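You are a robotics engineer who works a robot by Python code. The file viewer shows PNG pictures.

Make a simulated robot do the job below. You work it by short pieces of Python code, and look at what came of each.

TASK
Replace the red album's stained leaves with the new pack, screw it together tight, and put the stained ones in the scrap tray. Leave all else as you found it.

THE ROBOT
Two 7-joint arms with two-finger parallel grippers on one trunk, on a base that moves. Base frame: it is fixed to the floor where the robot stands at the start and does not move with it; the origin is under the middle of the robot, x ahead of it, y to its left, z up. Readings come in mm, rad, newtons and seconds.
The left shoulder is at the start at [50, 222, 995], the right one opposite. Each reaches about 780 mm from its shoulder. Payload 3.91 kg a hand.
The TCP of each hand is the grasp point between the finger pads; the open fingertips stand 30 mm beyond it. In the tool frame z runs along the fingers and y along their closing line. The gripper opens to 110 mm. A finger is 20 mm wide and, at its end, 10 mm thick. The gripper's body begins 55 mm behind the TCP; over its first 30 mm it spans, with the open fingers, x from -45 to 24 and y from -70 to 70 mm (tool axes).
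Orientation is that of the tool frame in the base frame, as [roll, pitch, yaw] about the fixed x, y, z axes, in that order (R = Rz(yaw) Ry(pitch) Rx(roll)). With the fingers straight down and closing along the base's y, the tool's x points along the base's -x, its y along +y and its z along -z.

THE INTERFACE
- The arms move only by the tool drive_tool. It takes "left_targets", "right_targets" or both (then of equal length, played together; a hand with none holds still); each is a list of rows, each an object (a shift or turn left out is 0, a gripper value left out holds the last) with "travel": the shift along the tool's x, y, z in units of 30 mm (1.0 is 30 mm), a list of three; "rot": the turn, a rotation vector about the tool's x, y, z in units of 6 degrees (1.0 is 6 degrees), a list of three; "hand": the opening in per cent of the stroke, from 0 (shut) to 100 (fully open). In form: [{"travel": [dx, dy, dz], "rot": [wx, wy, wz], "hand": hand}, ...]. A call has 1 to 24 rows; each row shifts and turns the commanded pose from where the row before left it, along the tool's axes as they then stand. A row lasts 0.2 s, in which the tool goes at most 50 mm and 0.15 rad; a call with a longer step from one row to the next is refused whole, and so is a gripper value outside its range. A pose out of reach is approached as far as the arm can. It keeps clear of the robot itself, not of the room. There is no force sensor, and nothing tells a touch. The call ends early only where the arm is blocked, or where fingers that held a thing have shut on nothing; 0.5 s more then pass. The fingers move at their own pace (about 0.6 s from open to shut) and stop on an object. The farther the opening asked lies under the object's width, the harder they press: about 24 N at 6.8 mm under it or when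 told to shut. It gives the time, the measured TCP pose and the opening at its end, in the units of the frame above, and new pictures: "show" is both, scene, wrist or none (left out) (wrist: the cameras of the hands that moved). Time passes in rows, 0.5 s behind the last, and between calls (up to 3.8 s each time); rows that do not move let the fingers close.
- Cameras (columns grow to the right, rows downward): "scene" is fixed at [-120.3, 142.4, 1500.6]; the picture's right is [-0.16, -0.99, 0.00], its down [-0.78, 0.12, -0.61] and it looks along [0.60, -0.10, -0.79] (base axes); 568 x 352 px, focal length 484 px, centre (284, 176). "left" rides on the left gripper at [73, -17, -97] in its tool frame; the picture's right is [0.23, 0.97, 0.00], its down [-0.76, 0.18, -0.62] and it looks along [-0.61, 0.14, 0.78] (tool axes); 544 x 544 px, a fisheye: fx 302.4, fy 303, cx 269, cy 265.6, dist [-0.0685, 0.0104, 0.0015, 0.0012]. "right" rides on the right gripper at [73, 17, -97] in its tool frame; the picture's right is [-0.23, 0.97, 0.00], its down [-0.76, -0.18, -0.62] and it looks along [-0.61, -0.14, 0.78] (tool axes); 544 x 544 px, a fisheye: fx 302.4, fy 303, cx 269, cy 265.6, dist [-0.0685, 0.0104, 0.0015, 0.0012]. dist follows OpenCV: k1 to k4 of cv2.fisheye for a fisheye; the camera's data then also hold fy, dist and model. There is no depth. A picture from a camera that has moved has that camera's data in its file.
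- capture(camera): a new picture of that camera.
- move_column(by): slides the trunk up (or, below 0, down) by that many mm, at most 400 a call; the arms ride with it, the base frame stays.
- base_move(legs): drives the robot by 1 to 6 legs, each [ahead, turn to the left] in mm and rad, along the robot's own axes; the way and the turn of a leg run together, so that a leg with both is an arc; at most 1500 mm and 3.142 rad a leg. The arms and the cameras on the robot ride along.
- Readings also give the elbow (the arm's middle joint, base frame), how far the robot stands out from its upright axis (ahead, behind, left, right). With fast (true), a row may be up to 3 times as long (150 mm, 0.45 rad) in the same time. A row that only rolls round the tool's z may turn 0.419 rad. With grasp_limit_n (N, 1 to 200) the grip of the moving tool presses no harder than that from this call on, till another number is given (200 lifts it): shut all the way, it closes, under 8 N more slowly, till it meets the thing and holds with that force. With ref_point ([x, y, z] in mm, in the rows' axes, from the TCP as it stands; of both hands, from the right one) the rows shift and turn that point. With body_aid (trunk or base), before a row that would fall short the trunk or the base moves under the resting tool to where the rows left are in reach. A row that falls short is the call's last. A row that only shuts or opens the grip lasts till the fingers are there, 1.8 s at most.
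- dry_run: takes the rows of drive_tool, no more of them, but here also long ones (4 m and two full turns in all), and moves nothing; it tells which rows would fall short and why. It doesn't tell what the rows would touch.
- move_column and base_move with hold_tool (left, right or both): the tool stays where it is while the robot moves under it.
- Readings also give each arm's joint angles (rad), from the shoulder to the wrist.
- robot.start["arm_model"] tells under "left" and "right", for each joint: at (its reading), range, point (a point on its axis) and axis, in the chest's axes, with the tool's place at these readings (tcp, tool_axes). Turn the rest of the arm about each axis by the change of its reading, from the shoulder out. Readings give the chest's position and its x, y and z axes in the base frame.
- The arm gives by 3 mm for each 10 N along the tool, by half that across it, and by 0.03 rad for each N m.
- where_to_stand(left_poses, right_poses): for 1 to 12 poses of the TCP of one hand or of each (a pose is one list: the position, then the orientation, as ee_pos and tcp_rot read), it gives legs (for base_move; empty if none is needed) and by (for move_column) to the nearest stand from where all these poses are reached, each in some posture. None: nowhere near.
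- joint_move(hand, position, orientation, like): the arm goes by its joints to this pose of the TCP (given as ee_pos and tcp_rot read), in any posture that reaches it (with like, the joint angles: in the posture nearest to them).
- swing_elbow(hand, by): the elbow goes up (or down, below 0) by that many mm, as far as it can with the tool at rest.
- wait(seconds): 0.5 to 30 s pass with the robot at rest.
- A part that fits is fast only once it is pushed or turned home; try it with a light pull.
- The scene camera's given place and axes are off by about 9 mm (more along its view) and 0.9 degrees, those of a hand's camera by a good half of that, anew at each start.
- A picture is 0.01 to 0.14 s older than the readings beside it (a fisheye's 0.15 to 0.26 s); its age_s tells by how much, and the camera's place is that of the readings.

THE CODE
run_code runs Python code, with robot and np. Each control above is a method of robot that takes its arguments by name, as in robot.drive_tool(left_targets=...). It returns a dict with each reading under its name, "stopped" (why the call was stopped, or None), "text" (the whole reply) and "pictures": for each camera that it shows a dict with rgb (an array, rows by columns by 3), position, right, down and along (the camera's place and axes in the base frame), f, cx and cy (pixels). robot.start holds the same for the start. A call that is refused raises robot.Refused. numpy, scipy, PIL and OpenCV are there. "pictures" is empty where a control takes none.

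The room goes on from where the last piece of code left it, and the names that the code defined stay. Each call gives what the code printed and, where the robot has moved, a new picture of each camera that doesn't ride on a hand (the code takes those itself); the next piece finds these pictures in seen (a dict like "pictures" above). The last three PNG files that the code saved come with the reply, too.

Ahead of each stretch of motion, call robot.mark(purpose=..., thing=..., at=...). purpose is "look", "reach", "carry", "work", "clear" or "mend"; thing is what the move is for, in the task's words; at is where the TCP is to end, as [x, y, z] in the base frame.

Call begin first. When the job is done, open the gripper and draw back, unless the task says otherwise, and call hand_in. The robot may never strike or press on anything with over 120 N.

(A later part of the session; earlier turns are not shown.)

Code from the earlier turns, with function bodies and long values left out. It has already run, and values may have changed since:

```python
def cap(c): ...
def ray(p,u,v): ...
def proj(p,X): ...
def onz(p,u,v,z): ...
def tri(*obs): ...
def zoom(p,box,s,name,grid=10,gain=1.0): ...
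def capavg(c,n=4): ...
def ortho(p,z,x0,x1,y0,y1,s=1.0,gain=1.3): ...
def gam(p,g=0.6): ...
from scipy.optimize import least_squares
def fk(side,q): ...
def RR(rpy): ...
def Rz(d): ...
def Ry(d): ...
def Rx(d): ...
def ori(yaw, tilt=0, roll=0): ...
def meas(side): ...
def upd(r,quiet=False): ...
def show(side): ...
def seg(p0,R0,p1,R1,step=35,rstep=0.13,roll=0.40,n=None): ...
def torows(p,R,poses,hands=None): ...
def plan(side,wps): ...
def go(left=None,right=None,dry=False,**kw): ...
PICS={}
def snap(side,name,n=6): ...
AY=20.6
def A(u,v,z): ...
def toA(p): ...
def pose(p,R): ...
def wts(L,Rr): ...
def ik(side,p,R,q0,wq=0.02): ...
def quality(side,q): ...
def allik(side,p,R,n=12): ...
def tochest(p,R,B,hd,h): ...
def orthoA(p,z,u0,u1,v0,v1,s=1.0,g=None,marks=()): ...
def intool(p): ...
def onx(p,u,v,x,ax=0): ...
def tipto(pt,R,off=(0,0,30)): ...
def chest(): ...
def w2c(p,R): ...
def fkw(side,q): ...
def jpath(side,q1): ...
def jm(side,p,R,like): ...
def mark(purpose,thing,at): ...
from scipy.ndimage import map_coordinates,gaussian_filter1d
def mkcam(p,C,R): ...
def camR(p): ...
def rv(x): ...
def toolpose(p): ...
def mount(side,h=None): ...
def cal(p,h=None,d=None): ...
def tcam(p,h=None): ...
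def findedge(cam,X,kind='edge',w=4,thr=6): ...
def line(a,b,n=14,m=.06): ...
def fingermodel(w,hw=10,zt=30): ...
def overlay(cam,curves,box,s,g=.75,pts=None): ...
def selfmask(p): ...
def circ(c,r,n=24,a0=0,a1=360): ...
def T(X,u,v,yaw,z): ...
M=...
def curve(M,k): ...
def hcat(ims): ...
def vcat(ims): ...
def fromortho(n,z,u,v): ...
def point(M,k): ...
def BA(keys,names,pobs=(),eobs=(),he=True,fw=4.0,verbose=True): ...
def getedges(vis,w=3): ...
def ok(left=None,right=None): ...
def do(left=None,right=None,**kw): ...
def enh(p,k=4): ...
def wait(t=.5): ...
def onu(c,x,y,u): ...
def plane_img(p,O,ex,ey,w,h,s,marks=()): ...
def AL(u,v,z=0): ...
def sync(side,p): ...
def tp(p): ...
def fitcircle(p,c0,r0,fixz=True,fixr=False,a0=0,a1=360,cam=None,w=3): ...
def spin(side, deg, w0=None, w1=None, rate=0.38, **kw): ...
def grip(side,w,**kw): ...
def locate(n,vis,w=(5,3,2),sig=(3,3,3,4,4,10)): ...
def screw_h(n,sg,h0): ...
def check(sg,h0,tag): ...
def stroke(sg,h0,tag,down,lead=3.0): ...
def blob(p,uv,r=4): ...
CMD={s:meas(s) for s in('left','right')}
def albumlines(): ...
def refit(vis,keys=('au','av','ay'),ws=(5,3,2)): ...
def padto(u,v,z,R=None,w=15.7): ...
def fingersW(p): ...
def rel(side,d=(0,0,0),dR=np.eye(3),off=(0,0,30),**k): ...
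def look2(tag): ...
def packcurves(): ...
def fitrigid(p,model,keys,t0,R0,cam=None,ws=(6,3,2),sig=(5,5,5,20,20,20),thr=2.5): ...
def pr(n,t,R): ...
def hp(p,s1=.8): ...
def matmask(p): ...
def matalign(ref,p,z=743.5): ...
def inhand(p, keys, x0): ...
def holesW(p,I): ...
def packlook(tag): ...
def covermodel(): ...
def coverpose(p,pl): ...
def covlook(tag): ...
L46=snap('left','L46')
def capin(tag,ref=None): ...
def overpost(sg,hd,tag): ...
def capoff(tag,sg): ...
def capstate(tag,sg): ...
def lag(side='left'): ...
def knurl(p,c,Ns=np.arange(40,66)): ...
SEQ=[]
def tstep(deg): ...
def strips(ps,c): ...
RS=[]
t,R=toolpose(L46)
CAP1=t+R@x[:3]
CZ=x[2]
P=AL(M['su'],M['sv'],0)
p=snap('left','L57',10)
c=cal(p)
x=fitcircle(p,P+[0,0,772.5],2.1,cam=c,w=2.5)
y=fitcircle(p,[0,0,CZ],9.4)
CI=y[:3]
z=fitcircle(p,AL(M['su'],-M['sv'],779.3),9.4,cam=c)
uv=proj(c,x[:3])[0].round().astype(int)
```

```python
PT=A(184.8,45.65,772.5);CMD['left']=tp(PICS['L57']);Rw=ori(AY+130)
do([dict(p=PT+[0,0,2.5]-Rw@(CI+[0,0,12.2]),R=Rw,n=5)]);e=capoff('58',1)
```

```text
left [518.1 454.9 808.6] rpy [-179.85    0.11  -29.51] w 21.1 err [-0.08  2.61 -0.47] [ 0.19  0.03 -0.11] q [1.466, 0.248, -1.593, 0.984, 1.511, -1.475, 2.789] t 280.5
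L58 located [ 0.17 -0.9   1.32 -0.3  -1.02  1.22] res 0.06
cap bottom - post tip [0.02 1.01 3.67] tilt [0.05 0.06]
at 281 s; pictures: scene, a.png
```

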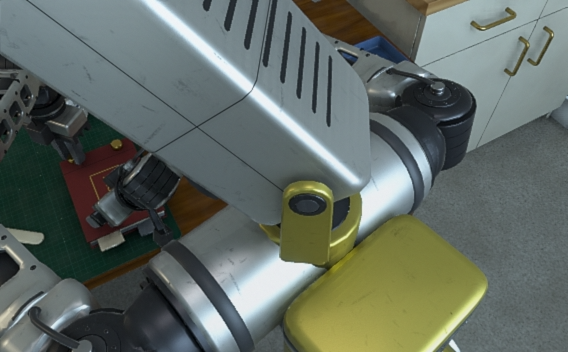

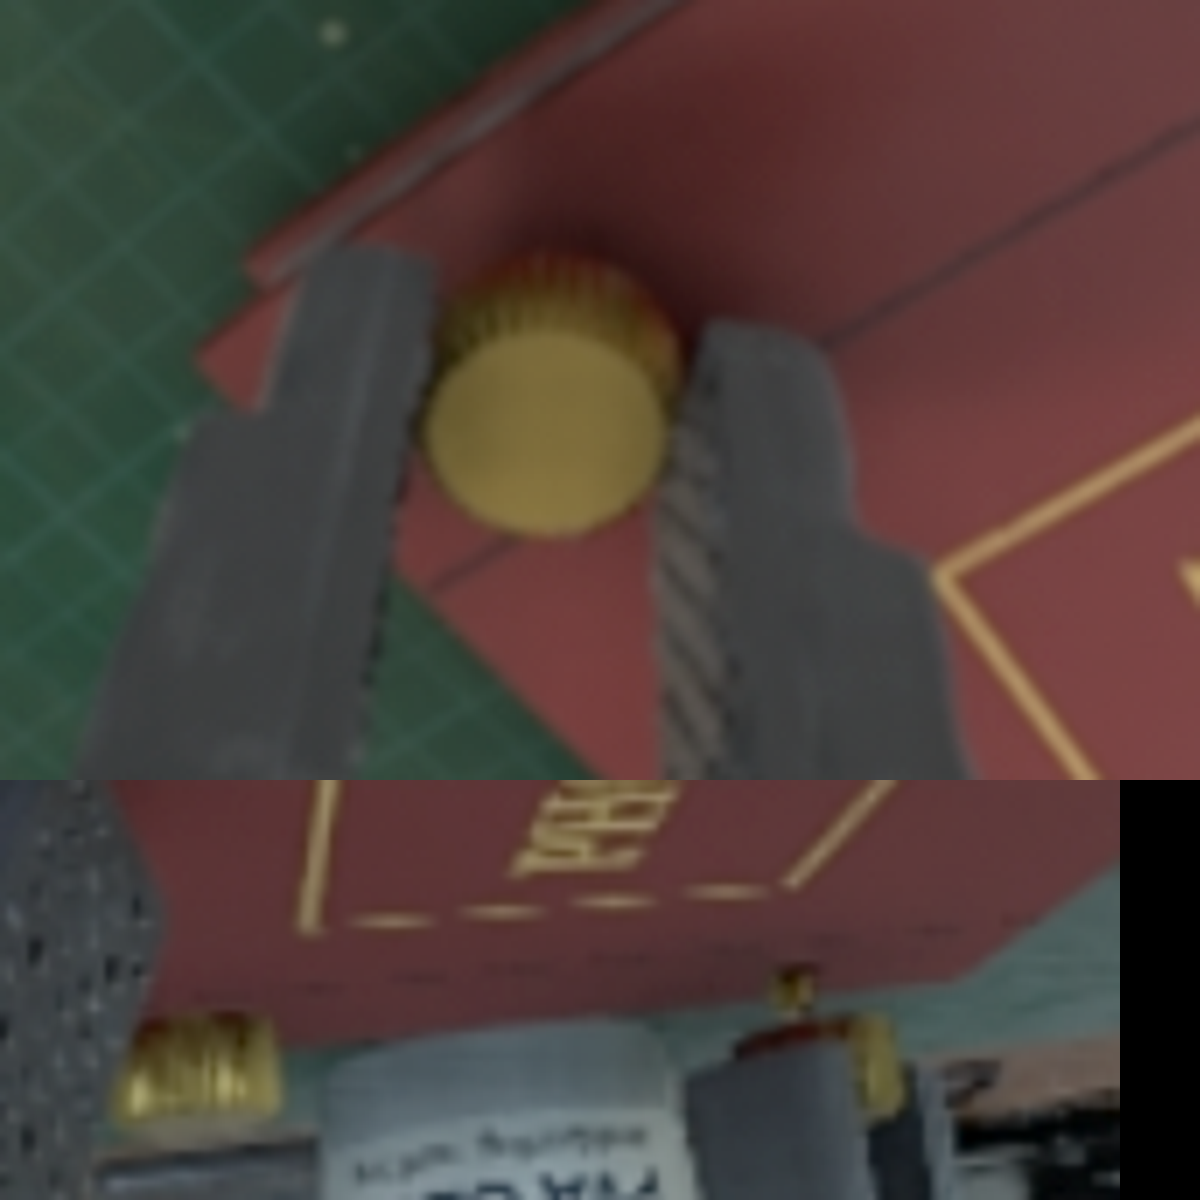

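```python
mark('work',"red album's left screw",PT+[0,0,27])
do([rel('left',(0,-1.2,-2.5),n=2),rel('left',(0,-1.2,-6.7),n=3)]);e=capoff('59',1)
```

```text
left [519.6 453.9 805.6] rpy [-179.85    0.    -29.51] w 21.1 err [0.99 2.73 3.23] [ 0.13 -0.07 -0.11] q [1.457, 0.243, -1.593, 0.981, 1.506, -1.466, 2.791] t 282.0
L59 located [ 0.29 -0.8   0.28 -0.23 -1.24  0.82] res 0.06
cap bottom - post tip [ 0.64 -0.53 -0.95] tilt [0.13 0.1 ]
at 283 s; pictures: scene, a.png
```

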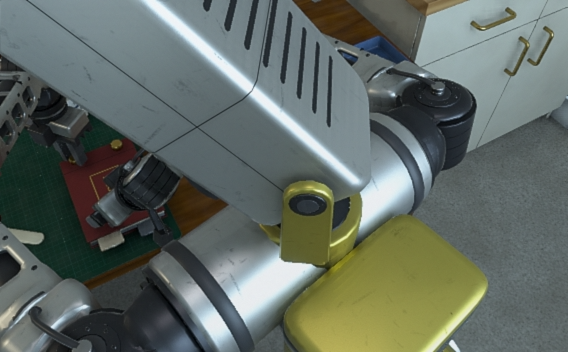

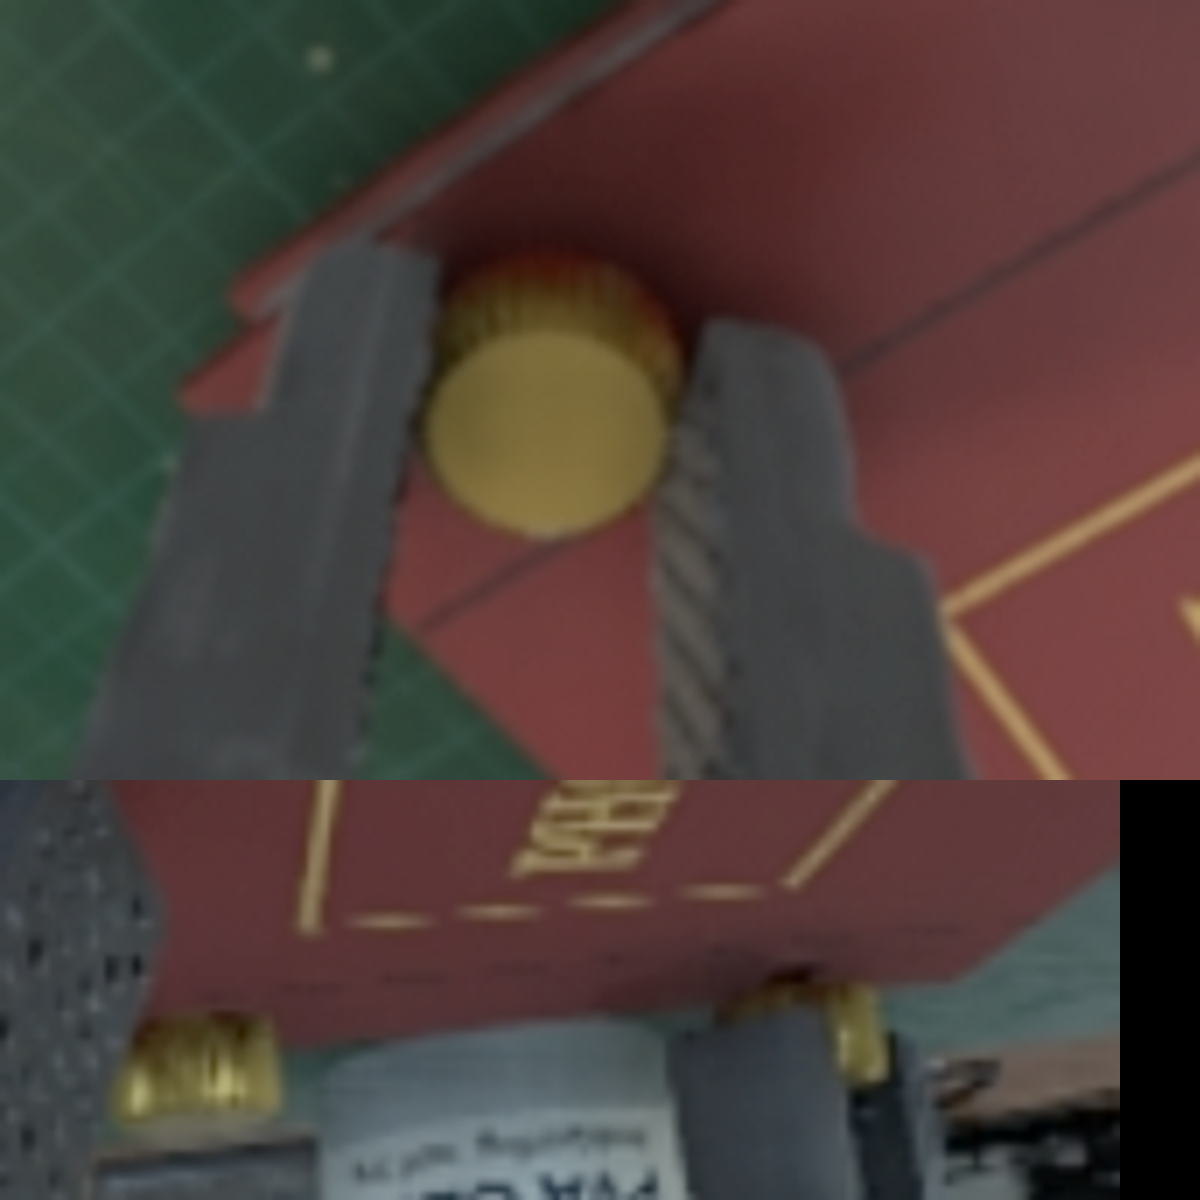

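```python
spin('left',-322);e=capoff('60',1)
go([dict(d=[0,0,4],n=2)]);e=capoff('61',1);show('left')
hcat([overlay(cal(PICS[n]),[],(250,250,300,295),9) for n in('R5','R60','R61')]).save('b.png')
```

```text
left [518.8 451.7 804.3] rpy [-179.91   -0.11    8.77] w 21.1 err [0.19 0.53 1.93] [ 0.11 -0.1   0.17] q [1.475, 0.241, -1.628, 0.981, 1.536, -1.452, -2.824] t 286.0
L60 located [ 0.55  0.33  0.18 -0.31 -0.12  2.59] res 0.12
cap bottom - post tip [ 0.69 -0.06 -1.77] tilt [0.09 0.1 ]
left [518.8 451.7 804.4] rpy [-179.91   -0.06    8.82] w 21.1 err [ 0.19  0.53 -1.97] [ 0.1  -0.04  0.22] q [1.475, 0.243, -1.627, 0.981, 1.536, -1.454, -2.824] t 287.0
L61 located [ 0.39  0.06  0.53 -0.5  -0.14  1.71] res 0.17
cap bottom - post tip [ 0.65 -0.13 -1.76] tilt [0.03 0.04]
left [518.8 451.8 804.5] rpy [-179.91   -0.06    8.82] w 21.1 err [ 0.19  0.63 -1.87] [ 0.1  -0.04  0.22] q [1.475, 0.243, -1.627, 0.981, 1.536, -1.456, -2.824] t 287.5
at 288 s; pictures: scene, a.png, b.png
```

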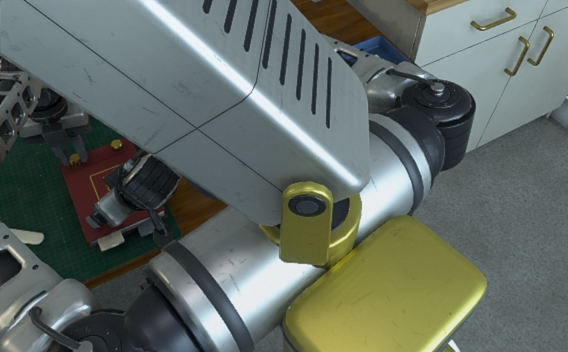

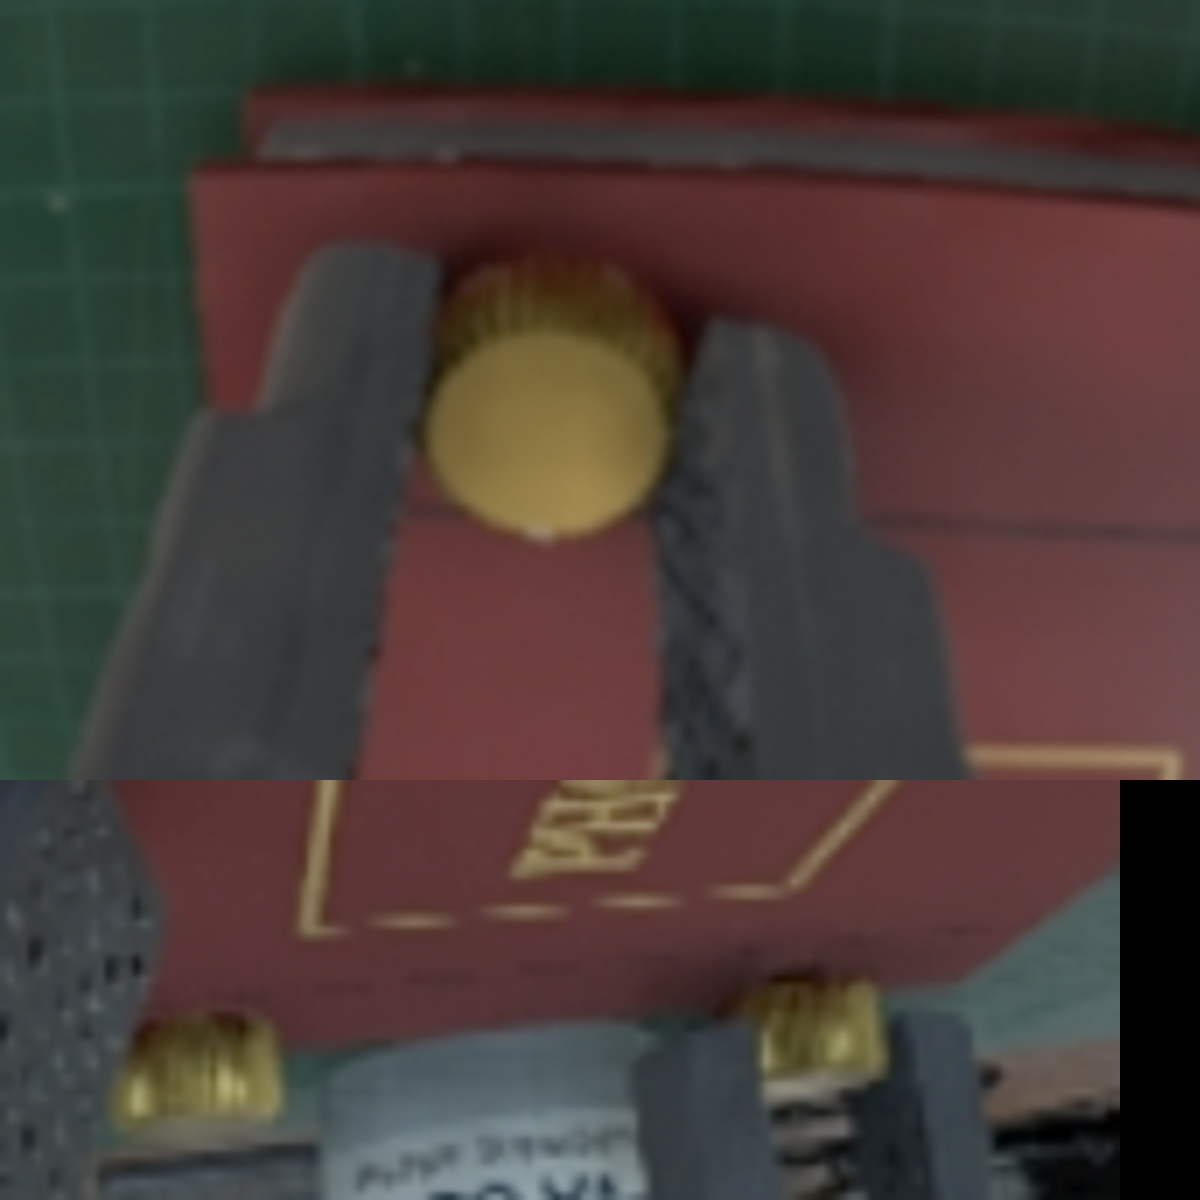

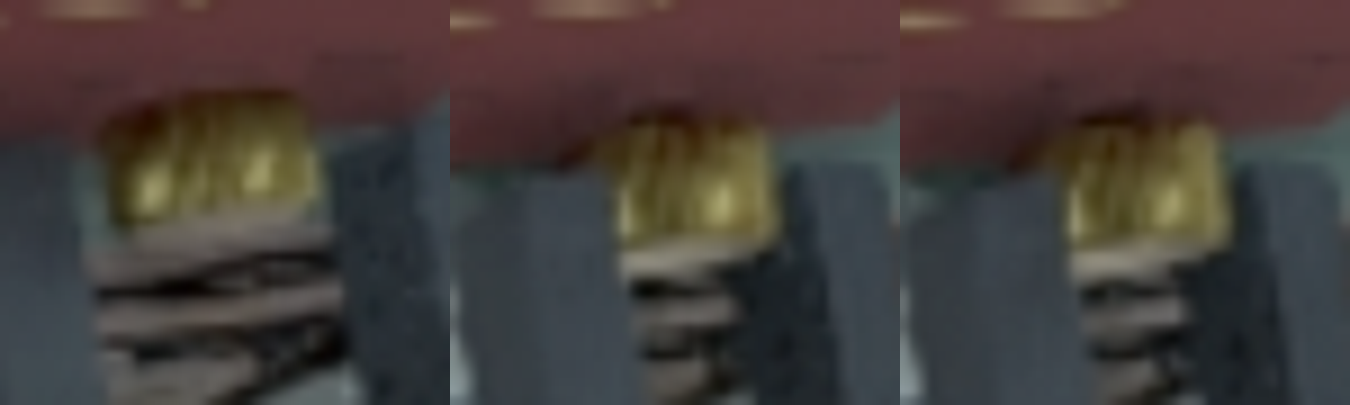

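```python
go([dict(d=[0,0,-3.6],w=32,n=2)]);spin('left',322,w0=32,w1=0);spin('left',-322)
for i in range(2):
    go([dict(d=[0,0,-.9],w=32)]);spin('left',322,w0=32,w1=0);spin('left',-322)
PT=A(185.2,45.6,772.5);capstate('62',1)
```

```text
left [517.3 452.4 803.1] rpy [-179.91   -0.06    8.82] w 31.6 err [-1.31  1.23  0.33] [ 0.1  -0.04  0.22] q [1.471, 0.246, -1.627, 0.99, 1.532, -1.452, -2.819] t 288.5
left [518.8 452.1 803. ] rpy [-179.97    0.    -28.93] w 21.3 err [0.19 0.93 0.23] [ 0.03 -0.02  0.47] q [1.445, 0.241, -1.578, 0.979, 1.489, -1.473, 2.8] t 292.6
left [519.4 452.6 802.6] rpy [-179.91    0.      8.82] w 21.3 err [ 0.79  1.43 -0.17] [0.09 0.01 0.22] q [1.47, 0.241, -1.632, 0.976, 1.536, -1.443, -2.826] t 296.1
left [519.  452.2 802.8] rpy [179.97  -0.11   8.71] w 32.1 err [0.39 1.03 0.93] [-0.02 -0.12  0.11] q [1.47, 0.241, -1.632, 0.979, 1.536, -1.443, -2.826] t 296.6
left [519.  452.6 802.5] rpy [179.91  -0.06 -29.16] w 21.1 err [0.39 1.43 0.63] [-0.11 -0.01  0.24] q [1.443, 0.239, -1.578, 0.972, 1.492, -1.471, 2.791] t 300.7
left [519.2 452.8 801. ] rpy [-179.85    0.23    8.71] w 21.1 err [ 0.59  1.63 -0.87] [0.11 0.25 0.11] q [1.471, 0.236, -1.639, 0.97, 1.541, -1.445, -2.829] t 304.4
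left [518.2 453.  801.8] rpy [-179.85    0.11    8.71] w 32.2 err [-0.41  1.83  0.83] [0.13 0.14 0.11] q [1.471, 0.237, -1.639, 0.976, 1.541, -1.443, -2.826] t 305.1
left [518.6 453.  800.1] rpy [179.85  -0.23 -29.22] w 21.0 err [-0.01  1.83 -0.87] [-0.24 -0.13  0.18] q [1.452, 0.244, -1.597, 0.981, 1.508, -1.457, 2.794] t 309.2
left [518.  453.8 801.4] rpy [-179.85    0.23    8.77] w 21.0 err [-0.61  2.63  0.43] [0.11 0.25 0.17] q [1.463, 0.239, -1.621, 0.976, 1.525, -1.454, -2.826] t 312.7
L62 located [ 1.21 -0.98  0.03 -0.31 -0.34  2.31] res 0.14
tool [185.51  45.35 801.08] cap [ 0.27  0.11 20.5   9.28] gap 0.47 knurl (40, 39, 1036)
left [518.  453.8 801.4] rpy [-179.79    0.29    8.71] w 21.0 err [-0.61  2.63  0.43] [0.16 0.31 0.11] q [1.463, 0.239, -1.62, 0.976, 1.524, -1.454, -2.826] t 313.2
at 313 s; pictures: scene, a.png
```

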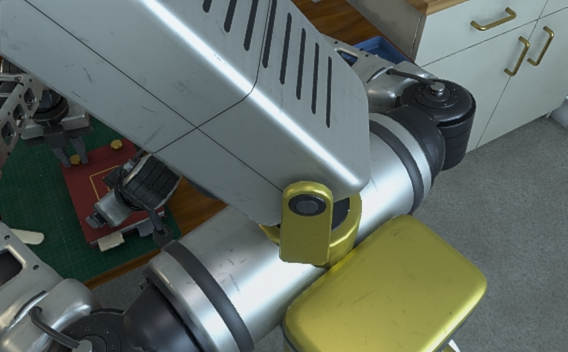

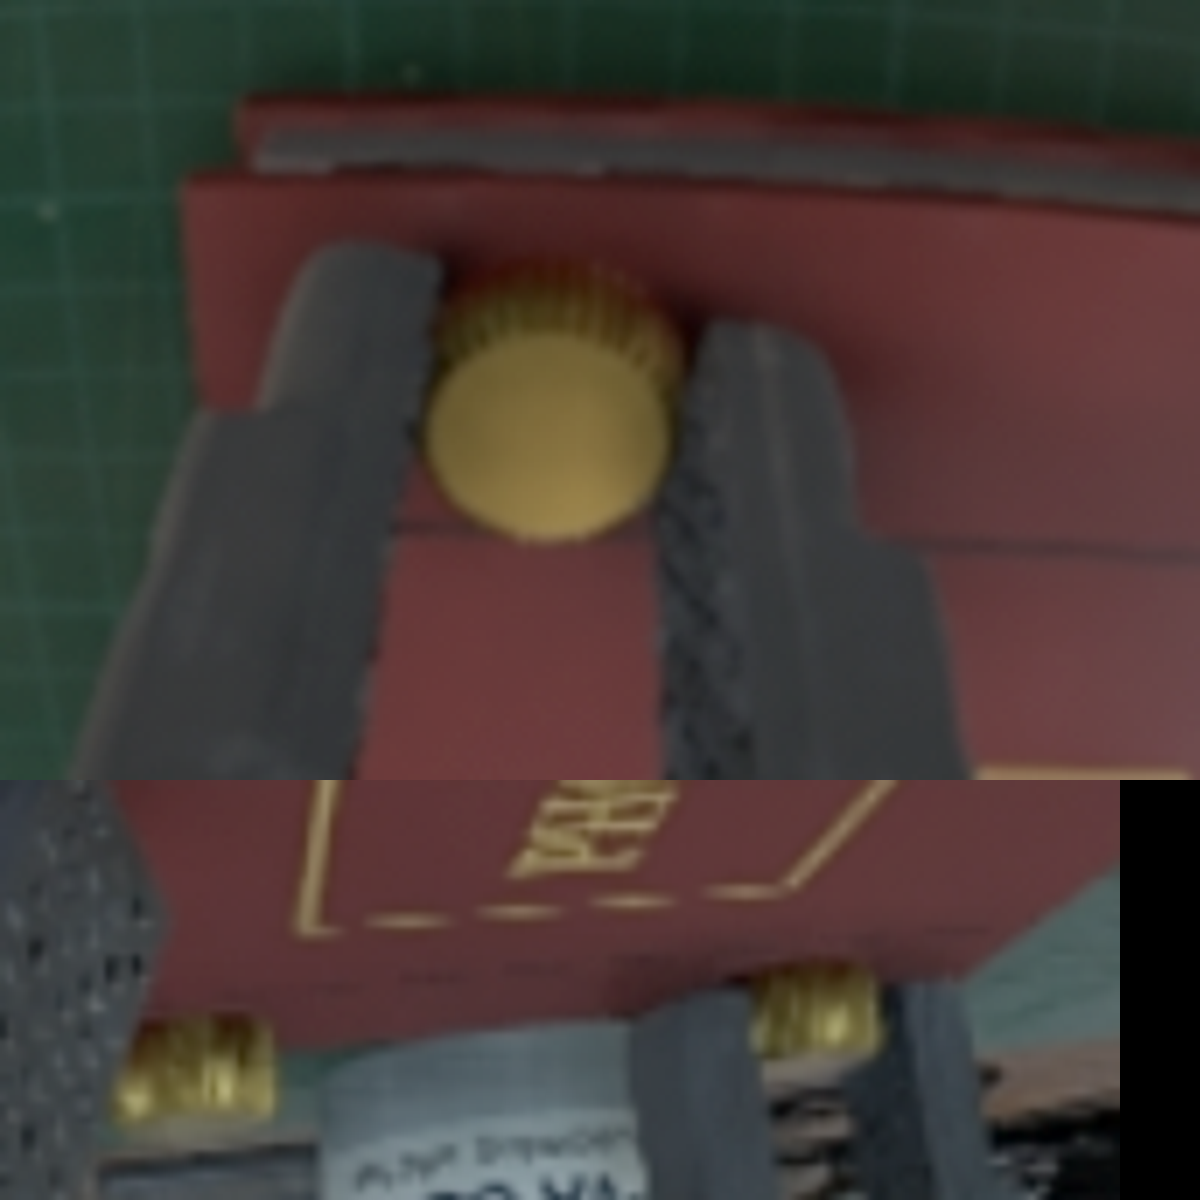

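```python
go([dict(d=[0,0,-1.3],w=32)]);spin('left',322,w0=32,w1=0)
RS=[]
tstep(290);RS.append(snap('right','RT3',12));tstep(5.6);RS.append(snap('right','RT4',12))
vcat([strips(SEQ[-2:],[0,.2,20.5]),hcat([overlay(cal(q),[],(232,188,292,248),8) for q in SEQ[-2:]])]).save('a.png')
hcat([overlay(cal(q),[],(256,254,292,286),16) for q in RS]).save('b.png')
```

```text
left [518.2 453.7 801. ] rpy [-179.79    0.29    8.71] w 31.9 err [-0.41  2.53  1.33] [0.16 0.31 0.11] q [1.463, 0.239, -1.62, 0.977, 1.524, -1.456, -2.826] t 313.7
left [518.5 453.6 801. ] rpy [-179.85   -0.11  -28.99] w 21.0 err [-0.11  2.43  1.33] [ 0.07 -0.17  0.41] q [1.433, 0.244, -1.567, 0.981, 1.475, -1.47, 2.798] t 317.8
left [518.6 453.3 800.5] rpy [-179.91    0.4    40.97] w 20.8 err [-0.01  2.13  0.83] [-0.19  0.36  0.37] q [1.461, 0.236, -1.627, 0.965, 1.532, -1.449, -2.269] t 321.6
   lag 0.25 cap [ 0.35  0.04 20.5   9.28] (40, 43, 544)
left [518.9 453.2 800.5] rpy [-179.91    0.29   35.52] w 20.9 err [0.29 2.03 0.83] [-0.09  0.29  0.52] q [1.459, 0.236, -1.623, 0.967, 1.527, -1.45, -2.363] t 322.7
   lag 0.24 cap [ 0.44  0.09 20.5   9.33] (40, 125, 469)
(30, -17, 1290) (30, -42, 535)
at 323 s; pictures: scene, a.png, b.png
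```

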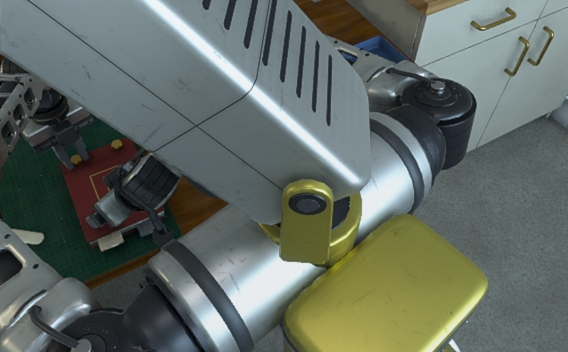

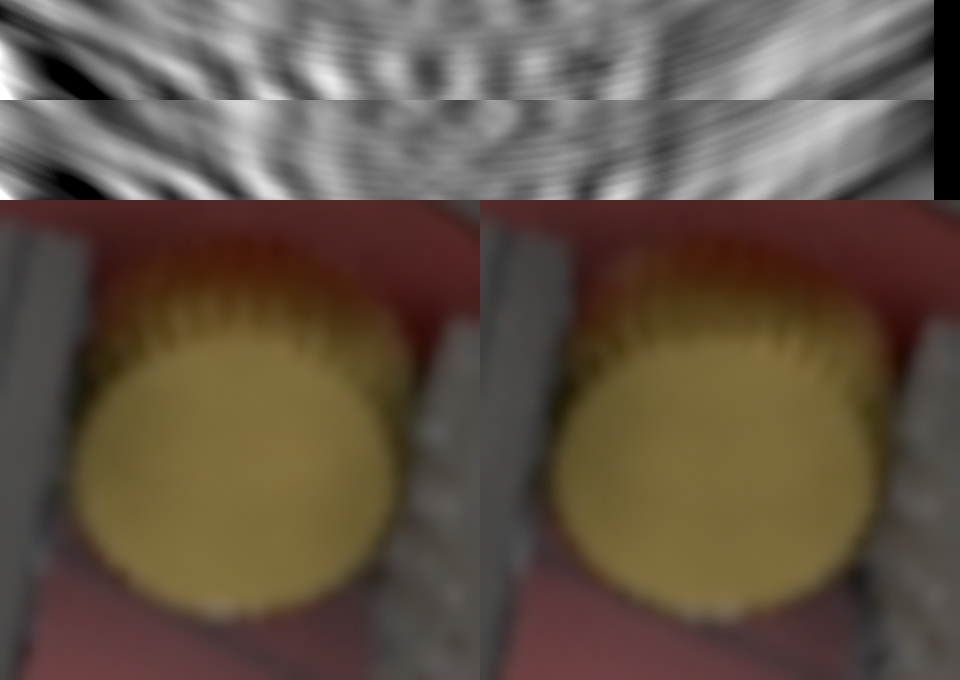

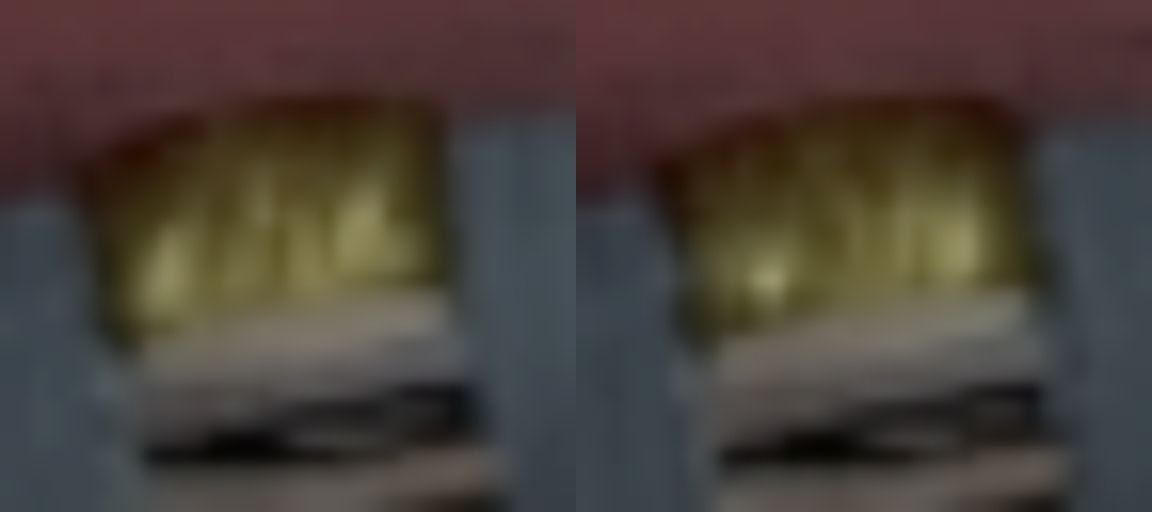

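```python
tstep(22);RS.append(snap('right','RT5',12));tstep(5.6);RS.append(snap('right','RT6',12))
vcat([strips(SEQ[-2:],[0,.2,20.5]),hcat([overlay(cal(q),[],(232,188,292,248),8) for q in SEQ[-2:]])]).save('a.png')
hcat([overlay(cal(q),[],(256,254,292,286),13) for q in RS[-3:]]).save('b.png')
```

```text
left [518.5 453.1 800.5] rpy [-179.91    0.11   13.35] w 20.8 err [-0.11  1.93  0.83] [0.06 0.13 0.35] q [1.485, 0.239, -1.662, 0.979, 1.562, -1.435, -2.742] t 323.9
   lag 0.24 cap [ 0.65  0.07 20.5   9.28] (40, -108, 344)
left [518.8 453.1 800.5] rpy [-179.74    0.23    7.73] w 21.1 err [0.19 1.93 0.83] [0.23 0.26 0.33] q [1.482, 0.237, -1.656, 0.976, 1.557, -1.438, -2.843] t 325.1
   lag 0.22 cap [ 0.4   0.07 20.5   9.26] (40, 62, 883)
(30, 59, 348) (30, -43, 1648)
at 326 s; pictures: scene, a.png, b.png
```

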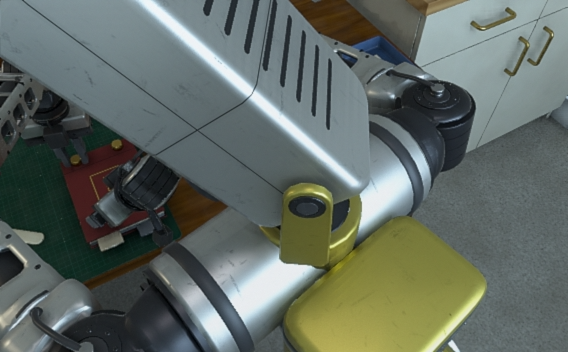

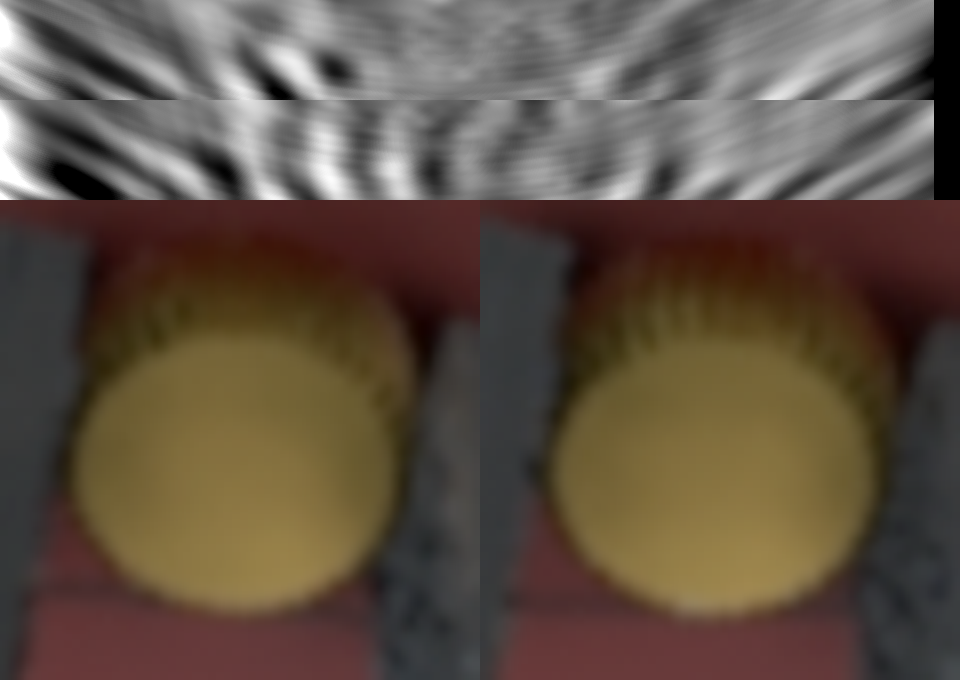

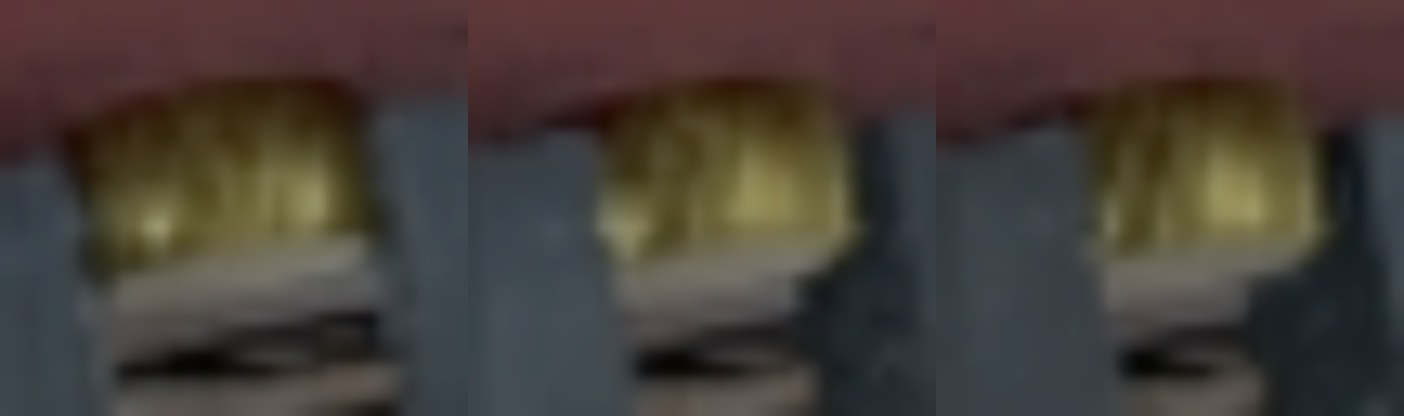

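```python
spin('left',105,w0=32,w1=0)
tstep(65);RS.append(snap('right','RT7',12));tstep(5.6);RS.append(snap('right','RT8',12))
vcat([strips(SEQ[-2:],[0,.2,20.5]),hcat([overlay(cal(q),[],(232,188,292,248),8) for q in SEQ[-2:]])]).save('a.png')
hcat([overlay(cal(q),[],(256,254,292,286),13) for q in RS[-3:]]).save('b.png')
```

```text
left [519.3 453.6 801.3] rpy [179.91   0.06 112.53] w 21.0 err [0.69 2.43 1.63] [-0.02 -0.11  0.13] q [1.475, 0.241, -1.637, 0.979, 1.545, -1.443, -1.012] t 328.0
left [519.1 453.7 800.9] rpy [-179.79    0.06   47.84] w 20.9 err [0.49 2.53 1.23] [0.1  0.19 0.44] q [1.466, 0.236, -1.627, 0.969, 1.532, -1.452, -2.147] t 329.3
   lag 0.21 cap [ 0.88 -0.07 20.5   9.22] (40, -128, 637)
left [518.7 452.1 800.6] rpy [-179.97    0.23   42.06] w 20.9 err [0.09 0.93 0.93] [-0.13  0.19  0.26] q [1.463, 0.237, -1.62, 0.97, 1.531, -1.454, -2.25] t 330.3
   lag 0.14 cap [ 1.31  0.   20.5   9.2 ] (40, 178, 495)
(30, -176, 407) (30, -81, 802)
at 331 s; pictures: scene, a.png, b.png
```

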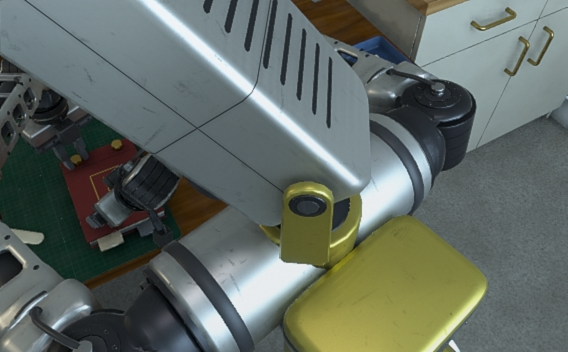

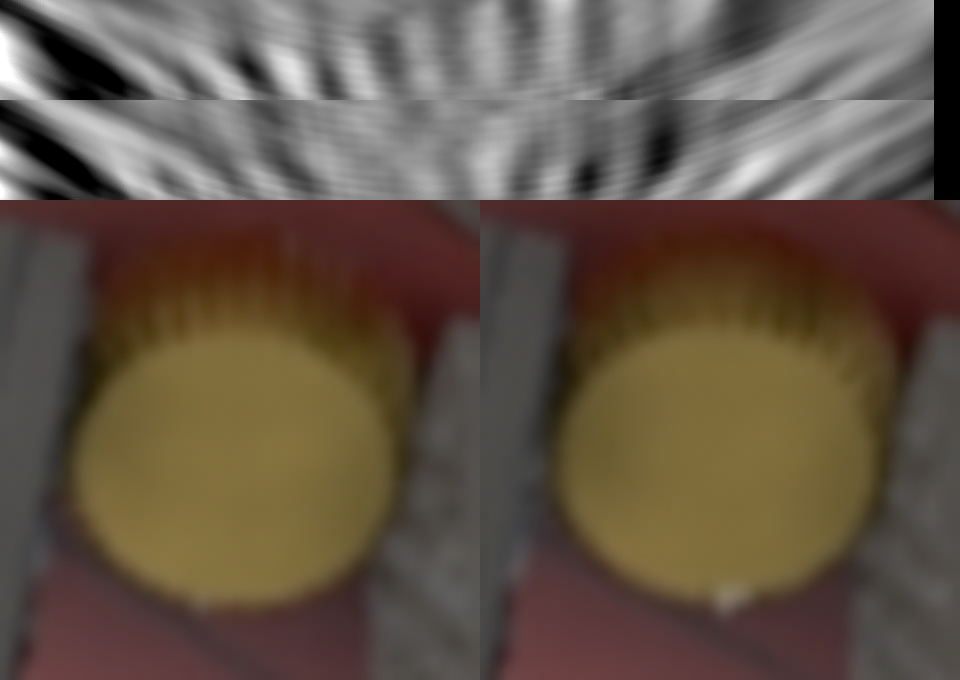

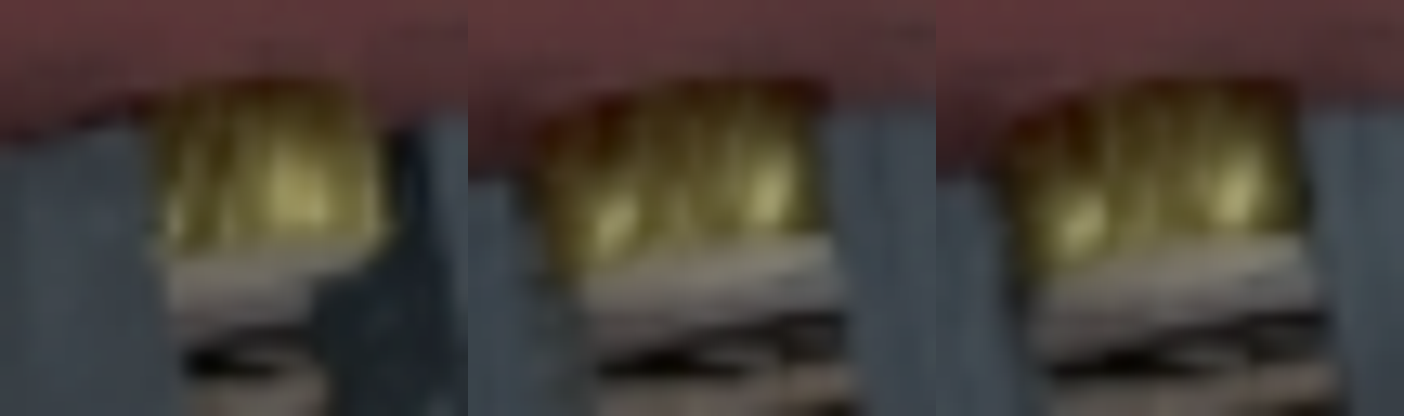

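```python
p=SEQ[-1];n=[k for k,v in PICS.items() if v is p][0]
c=cal(p);z=fitcircle(p,A(185,-34,779.3),9.4,cam=c,w=5);print('right cap',toA(z[:3]),z[3])
mark('work',"red album's right screw",z[:3]+[0,0,20.5])
grip('left',36);CMD['left']=toolpose(p)
do([dict(d=[0,0,18],n=1),dict(p=z[:3]+[0,0,40],R=ori(AY-135),n=3),dict(p=z[:3]+[0,0,20.7],n=3)]);wait()
p=snap('left','L63');t,R=toolpose(p);x=fitcircle(p,[0,0,t[2]-779.3],9.4,w=5);print('cap in tool',x)
if np.hypot(x[0],x[1])>1.2: go([dict(d=R@[x[0],x[1],0])])
RS=[snap('right','RU0',12)];grip('left',0)
tstep(33);RS.append(snap('right','RU1',12));tstep(5.6);RS.append(snap('right','RU2',12))
hcat([overlay(cal(q),[],(170,262,206,294),11) for q in [PICS['RT8']]+RS]).save('b.png')
```

```text
right cap [185.18 -33.39 779.3 ] 9.531162177231783
left [518.  452.8 800.2] rpy [-179.97    0.23   41.94] w 35.9 err [-0.61  1.63  0.53] [-0.13  0.19  0.14] q [1.463, 0.239, -1.62, 0.974, 1.531, -1.454, -2.25] t 331.4
left [546.3 377.8 799.3] rpy [-179.85   -0.29   65.49] w 35.9 err [ 0.21 -0.8  -0.7 ] [ 0.32  0.02 -0.11] q [1.445, 0.058, -1.616, 0.906, 1.499, -1.456, -1.723] t 333.3
cap in tool [ 0.06  0.16 20.32  9.36]
left [546.3 377.8 799.8] rpy [-179.97   -0.4    65.49] w 21.1 err [ 0.21 -0.8  -0.2 ] [ 0.38 -0.14 -0.11] q [1.447, 0.059, -1.614, 0.911, 1.499, -1.456, -1.721] t 334.3
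left [546.4 378.6 799.3] rpy [-179.97   -0.11   32.43] w 21.0 err [ 0.31 -0.   -0.7 ] [ 0.09 -0.08 -0.17] q [1.468, 0.063, -1.646, 0.915, 1.538, -1.442, -2.297] t 335.3
   lag -0.4 cap [-0.24  0.08 20.5   9.25] (40, 94, 869)
left [546.2 378.7 799.3] rpy [179.74  -0.23  27.16] w 21.0 err [ 0.11  0.1  -0.7 ] [-0.13 -0.32  0.16] q [1.466, 0.065, -1.641, 0.916, 1.536, -1.442, -2.389] t 336.3
   lag 0.04 cap [-0.27  0.06 20.5   9.3 ] (40, 117, 884)
at 337 s; pictures: scene, b.png
```

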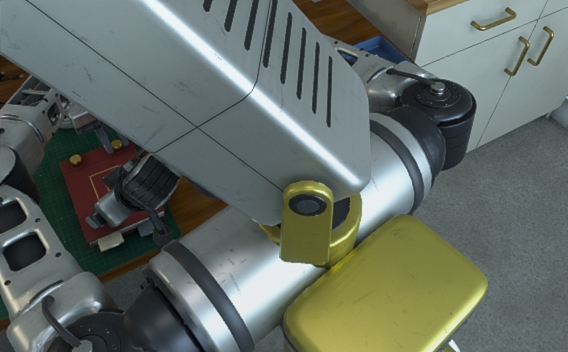

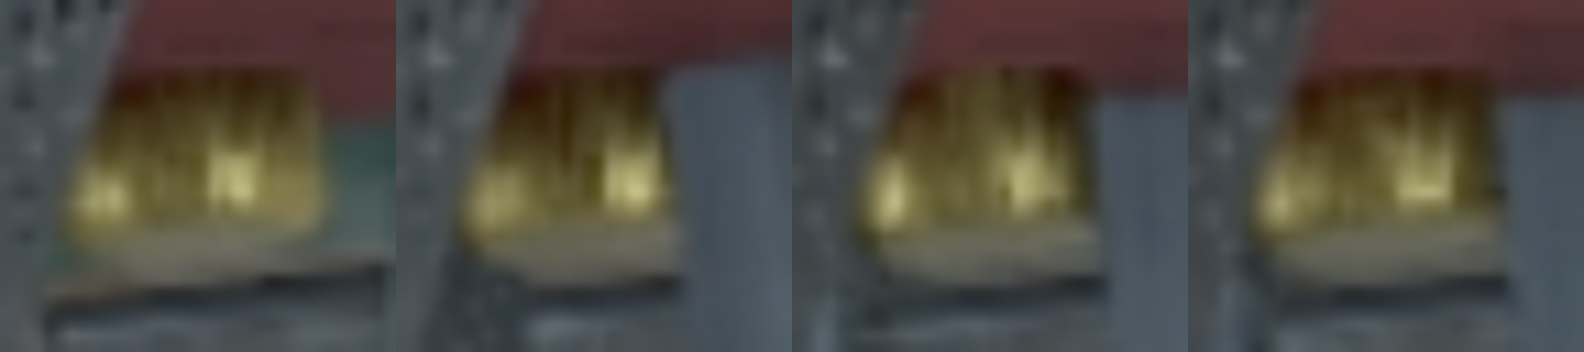

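```python
def cmp_(box,a,b):
    f=lambda q:hp(q,.5)[box[1]:box[3],box[0]:box[2]].ravel();return round(float(np.corrcoef(f(a),f(b))[0,1]),3)
BR=(180,271,195,282);BL=(265,263,281,273)
print('earlier',cmp_(BR,PICS['RT1'],PICS['RT2']),cmp_(BR,PICS['RU1'],PICS['RU2']),[cmp_(BL,PICS['RT%d'%i],PICS['RT%d'%(i+1)]) for i in(3,5,7)])
spin('left',85,w0=32,w1=0)
tstep(70);RS.append(snap('right','RU3',12));tstep(5.6);RS.append(snap('right','RU4',12));print('same?',cmp_(BR,RS[-2],RS[-1]))
vcat([strips(SEQ[-4:],[0,.2,20.5]),hcat([overlay(cal(q),[],(232,188,292,248),8) for q in SEQ[-2:]])]).save('a.png')
hcat([overlay(cal(q),[],(170,262,206,294),13) for q in RS[-3:]]).save('b.png')
```

```text
earlier 0.995 0.893 [0.684, 0.813, 0.983]
left [545.9 379.1 799.3] rpy [179.74   0.23 112.19] w 21.1 err [-0.19  0.5  -0.7 ] [-0.11 -0.33  0.19] q [1.466, 0.066, -1.641, 0.918, 1.536, -1.443, -0.906] t 338.9
left [546.2 378.8 799. ] rpy [179.79  -0.52  42.23] w 21.0 err [ 0.11  0.2  -1.  ] [ 0.19 -0.52  0.23] q [1.461, 0.068, -1.632, 0.923, 1.518, -1.443, -2.119] t 340.3
   lag 0.05 cap [-0.32  0.09 20.5   9.34] (40, 102, 645)
left [546.  378.7 799.1] rpy [179.91  -0.52  36.61] w 20.8 err [-0.09  0.1  -0.9 ] [ 0.23 -0.47  0.21] q [1.459, 0.07, -1.628, 0.927, 1.515, -1.445, -2.217] t 341.3
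   lag -0.02 cap [-0.2   0.07 20.5   9.3 ] (40, 118, 942)
same? 0.901
(30, -174, 962) (30, -128, 827) (30, 172, 636) (30, -91, 1100)
at 342 s; pictures: scene, a.png, b.png
```

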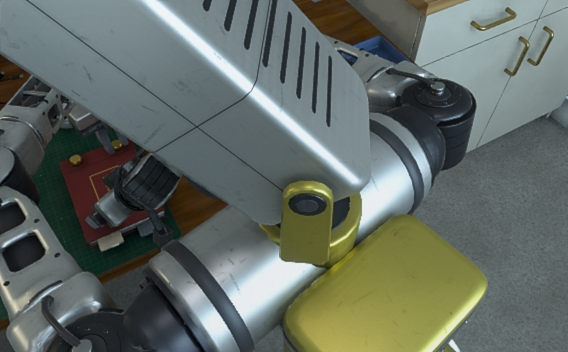

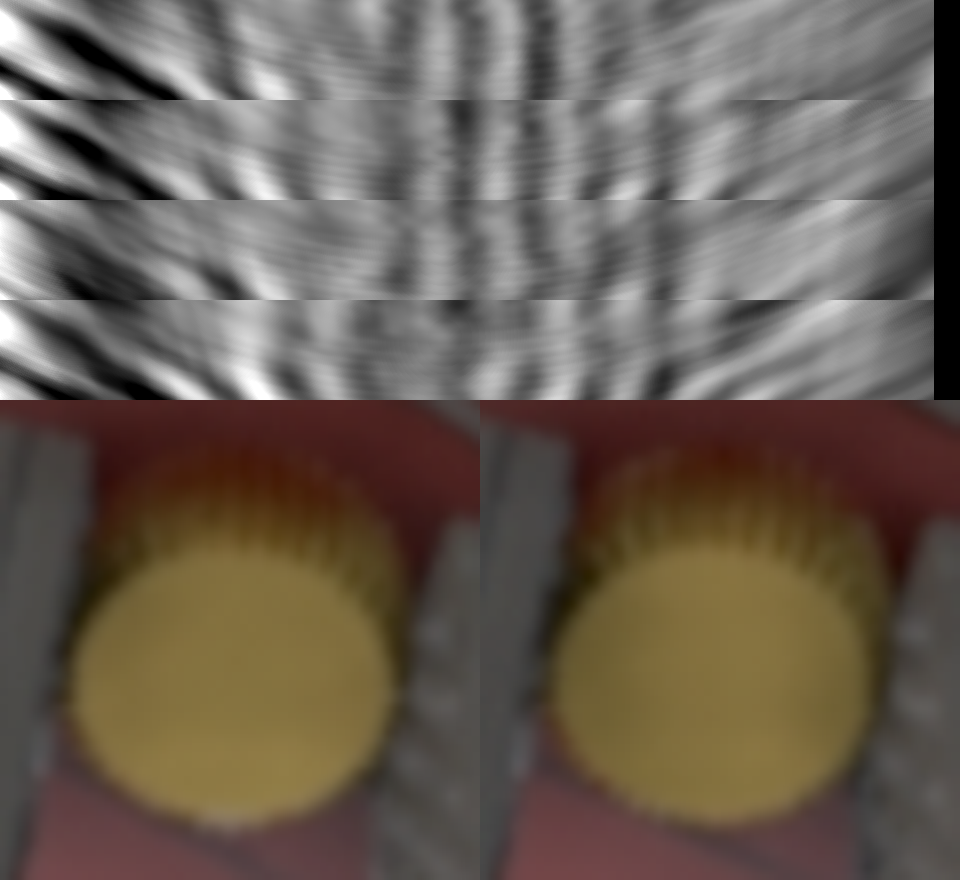

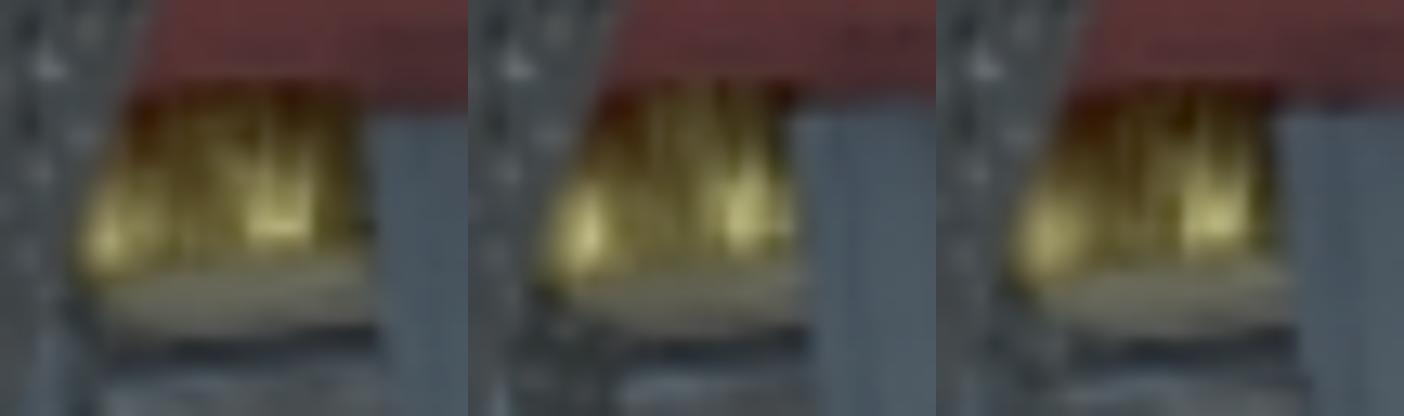

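```python
prs=[('RT1','RT2'),('RT3','RT4'),('RT5','RT6'),('RT7','RT8'),('RU1','RU2'),('RU3','RU4')]
BT=(228,225,262,252)
def shift(box,a,b):
    A_=hp(a,1.0);B_=hp(b,1.0);yy,xx=np.mgrid[box[1]:box[3],box[0]:box[2]]
    return least_squares(lambda d:(map_coordinates(B_,[yy+d[1],xx+d[0]],order=3,output=float)-A_[yy,xx]).ravel(),[0.01,0.01]).x
for a,b in prs:print(a,b,'right cap',cmp_(BR,PICS[a],PICS[b]),'left cap',cmp_(BL,PICS[a],PICS[b]),'text',cmp_(BT,PICS[a],PICS[b]),shift(BT,PICS[a],PICS[b]),'folder',shift((415,180,460,230),PICS[a],PICS[b]))
ns=['RT7','RT8','RU0','RU1','RU2','RU3','RU4']
vcat([hcat([overlay(cal(PICS[n]),[],b,6) for n in ns]) for b in((170,262,206,294),(256,254,292,286))]).save('a.png')
hcat([overlay(cal(PICS[n]),[],(165,250,300,298),6) for n in('R5','RU4')]).save('b.png')
```

```text
RT1 RT2 right cap 0.995 left cap 0.984 text 0.998 [-0.01 -0.01] folder [0.01 0.02]
RT3 RT4 right cap 0.97 left cap 0.684 text 0.999 [-0.   -0.01] folder [ 0.25 -0.09]
RT5 RT6 right cap 0.988 left cap 0.813 text 0.999 [-0.03 -0.01] folder [ 0.11 -0.08]
RT7 RT8 right cap 1.0 left cap 0.983 text 0.999 [-0.01 -0.01] folder [0.   0.01]
RU1 RU2 right cap 0.893 left cap 0.998 text 0.997 [-0.01 -0.03] folder [-0.18 -0.1 ]
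RU3 RU4 right cap 0.901 left cap 0.995 text 0.998 [0.03 0.03] folder [-0.04  0.05]
at 342 s; pictures: a.png, b.png
```

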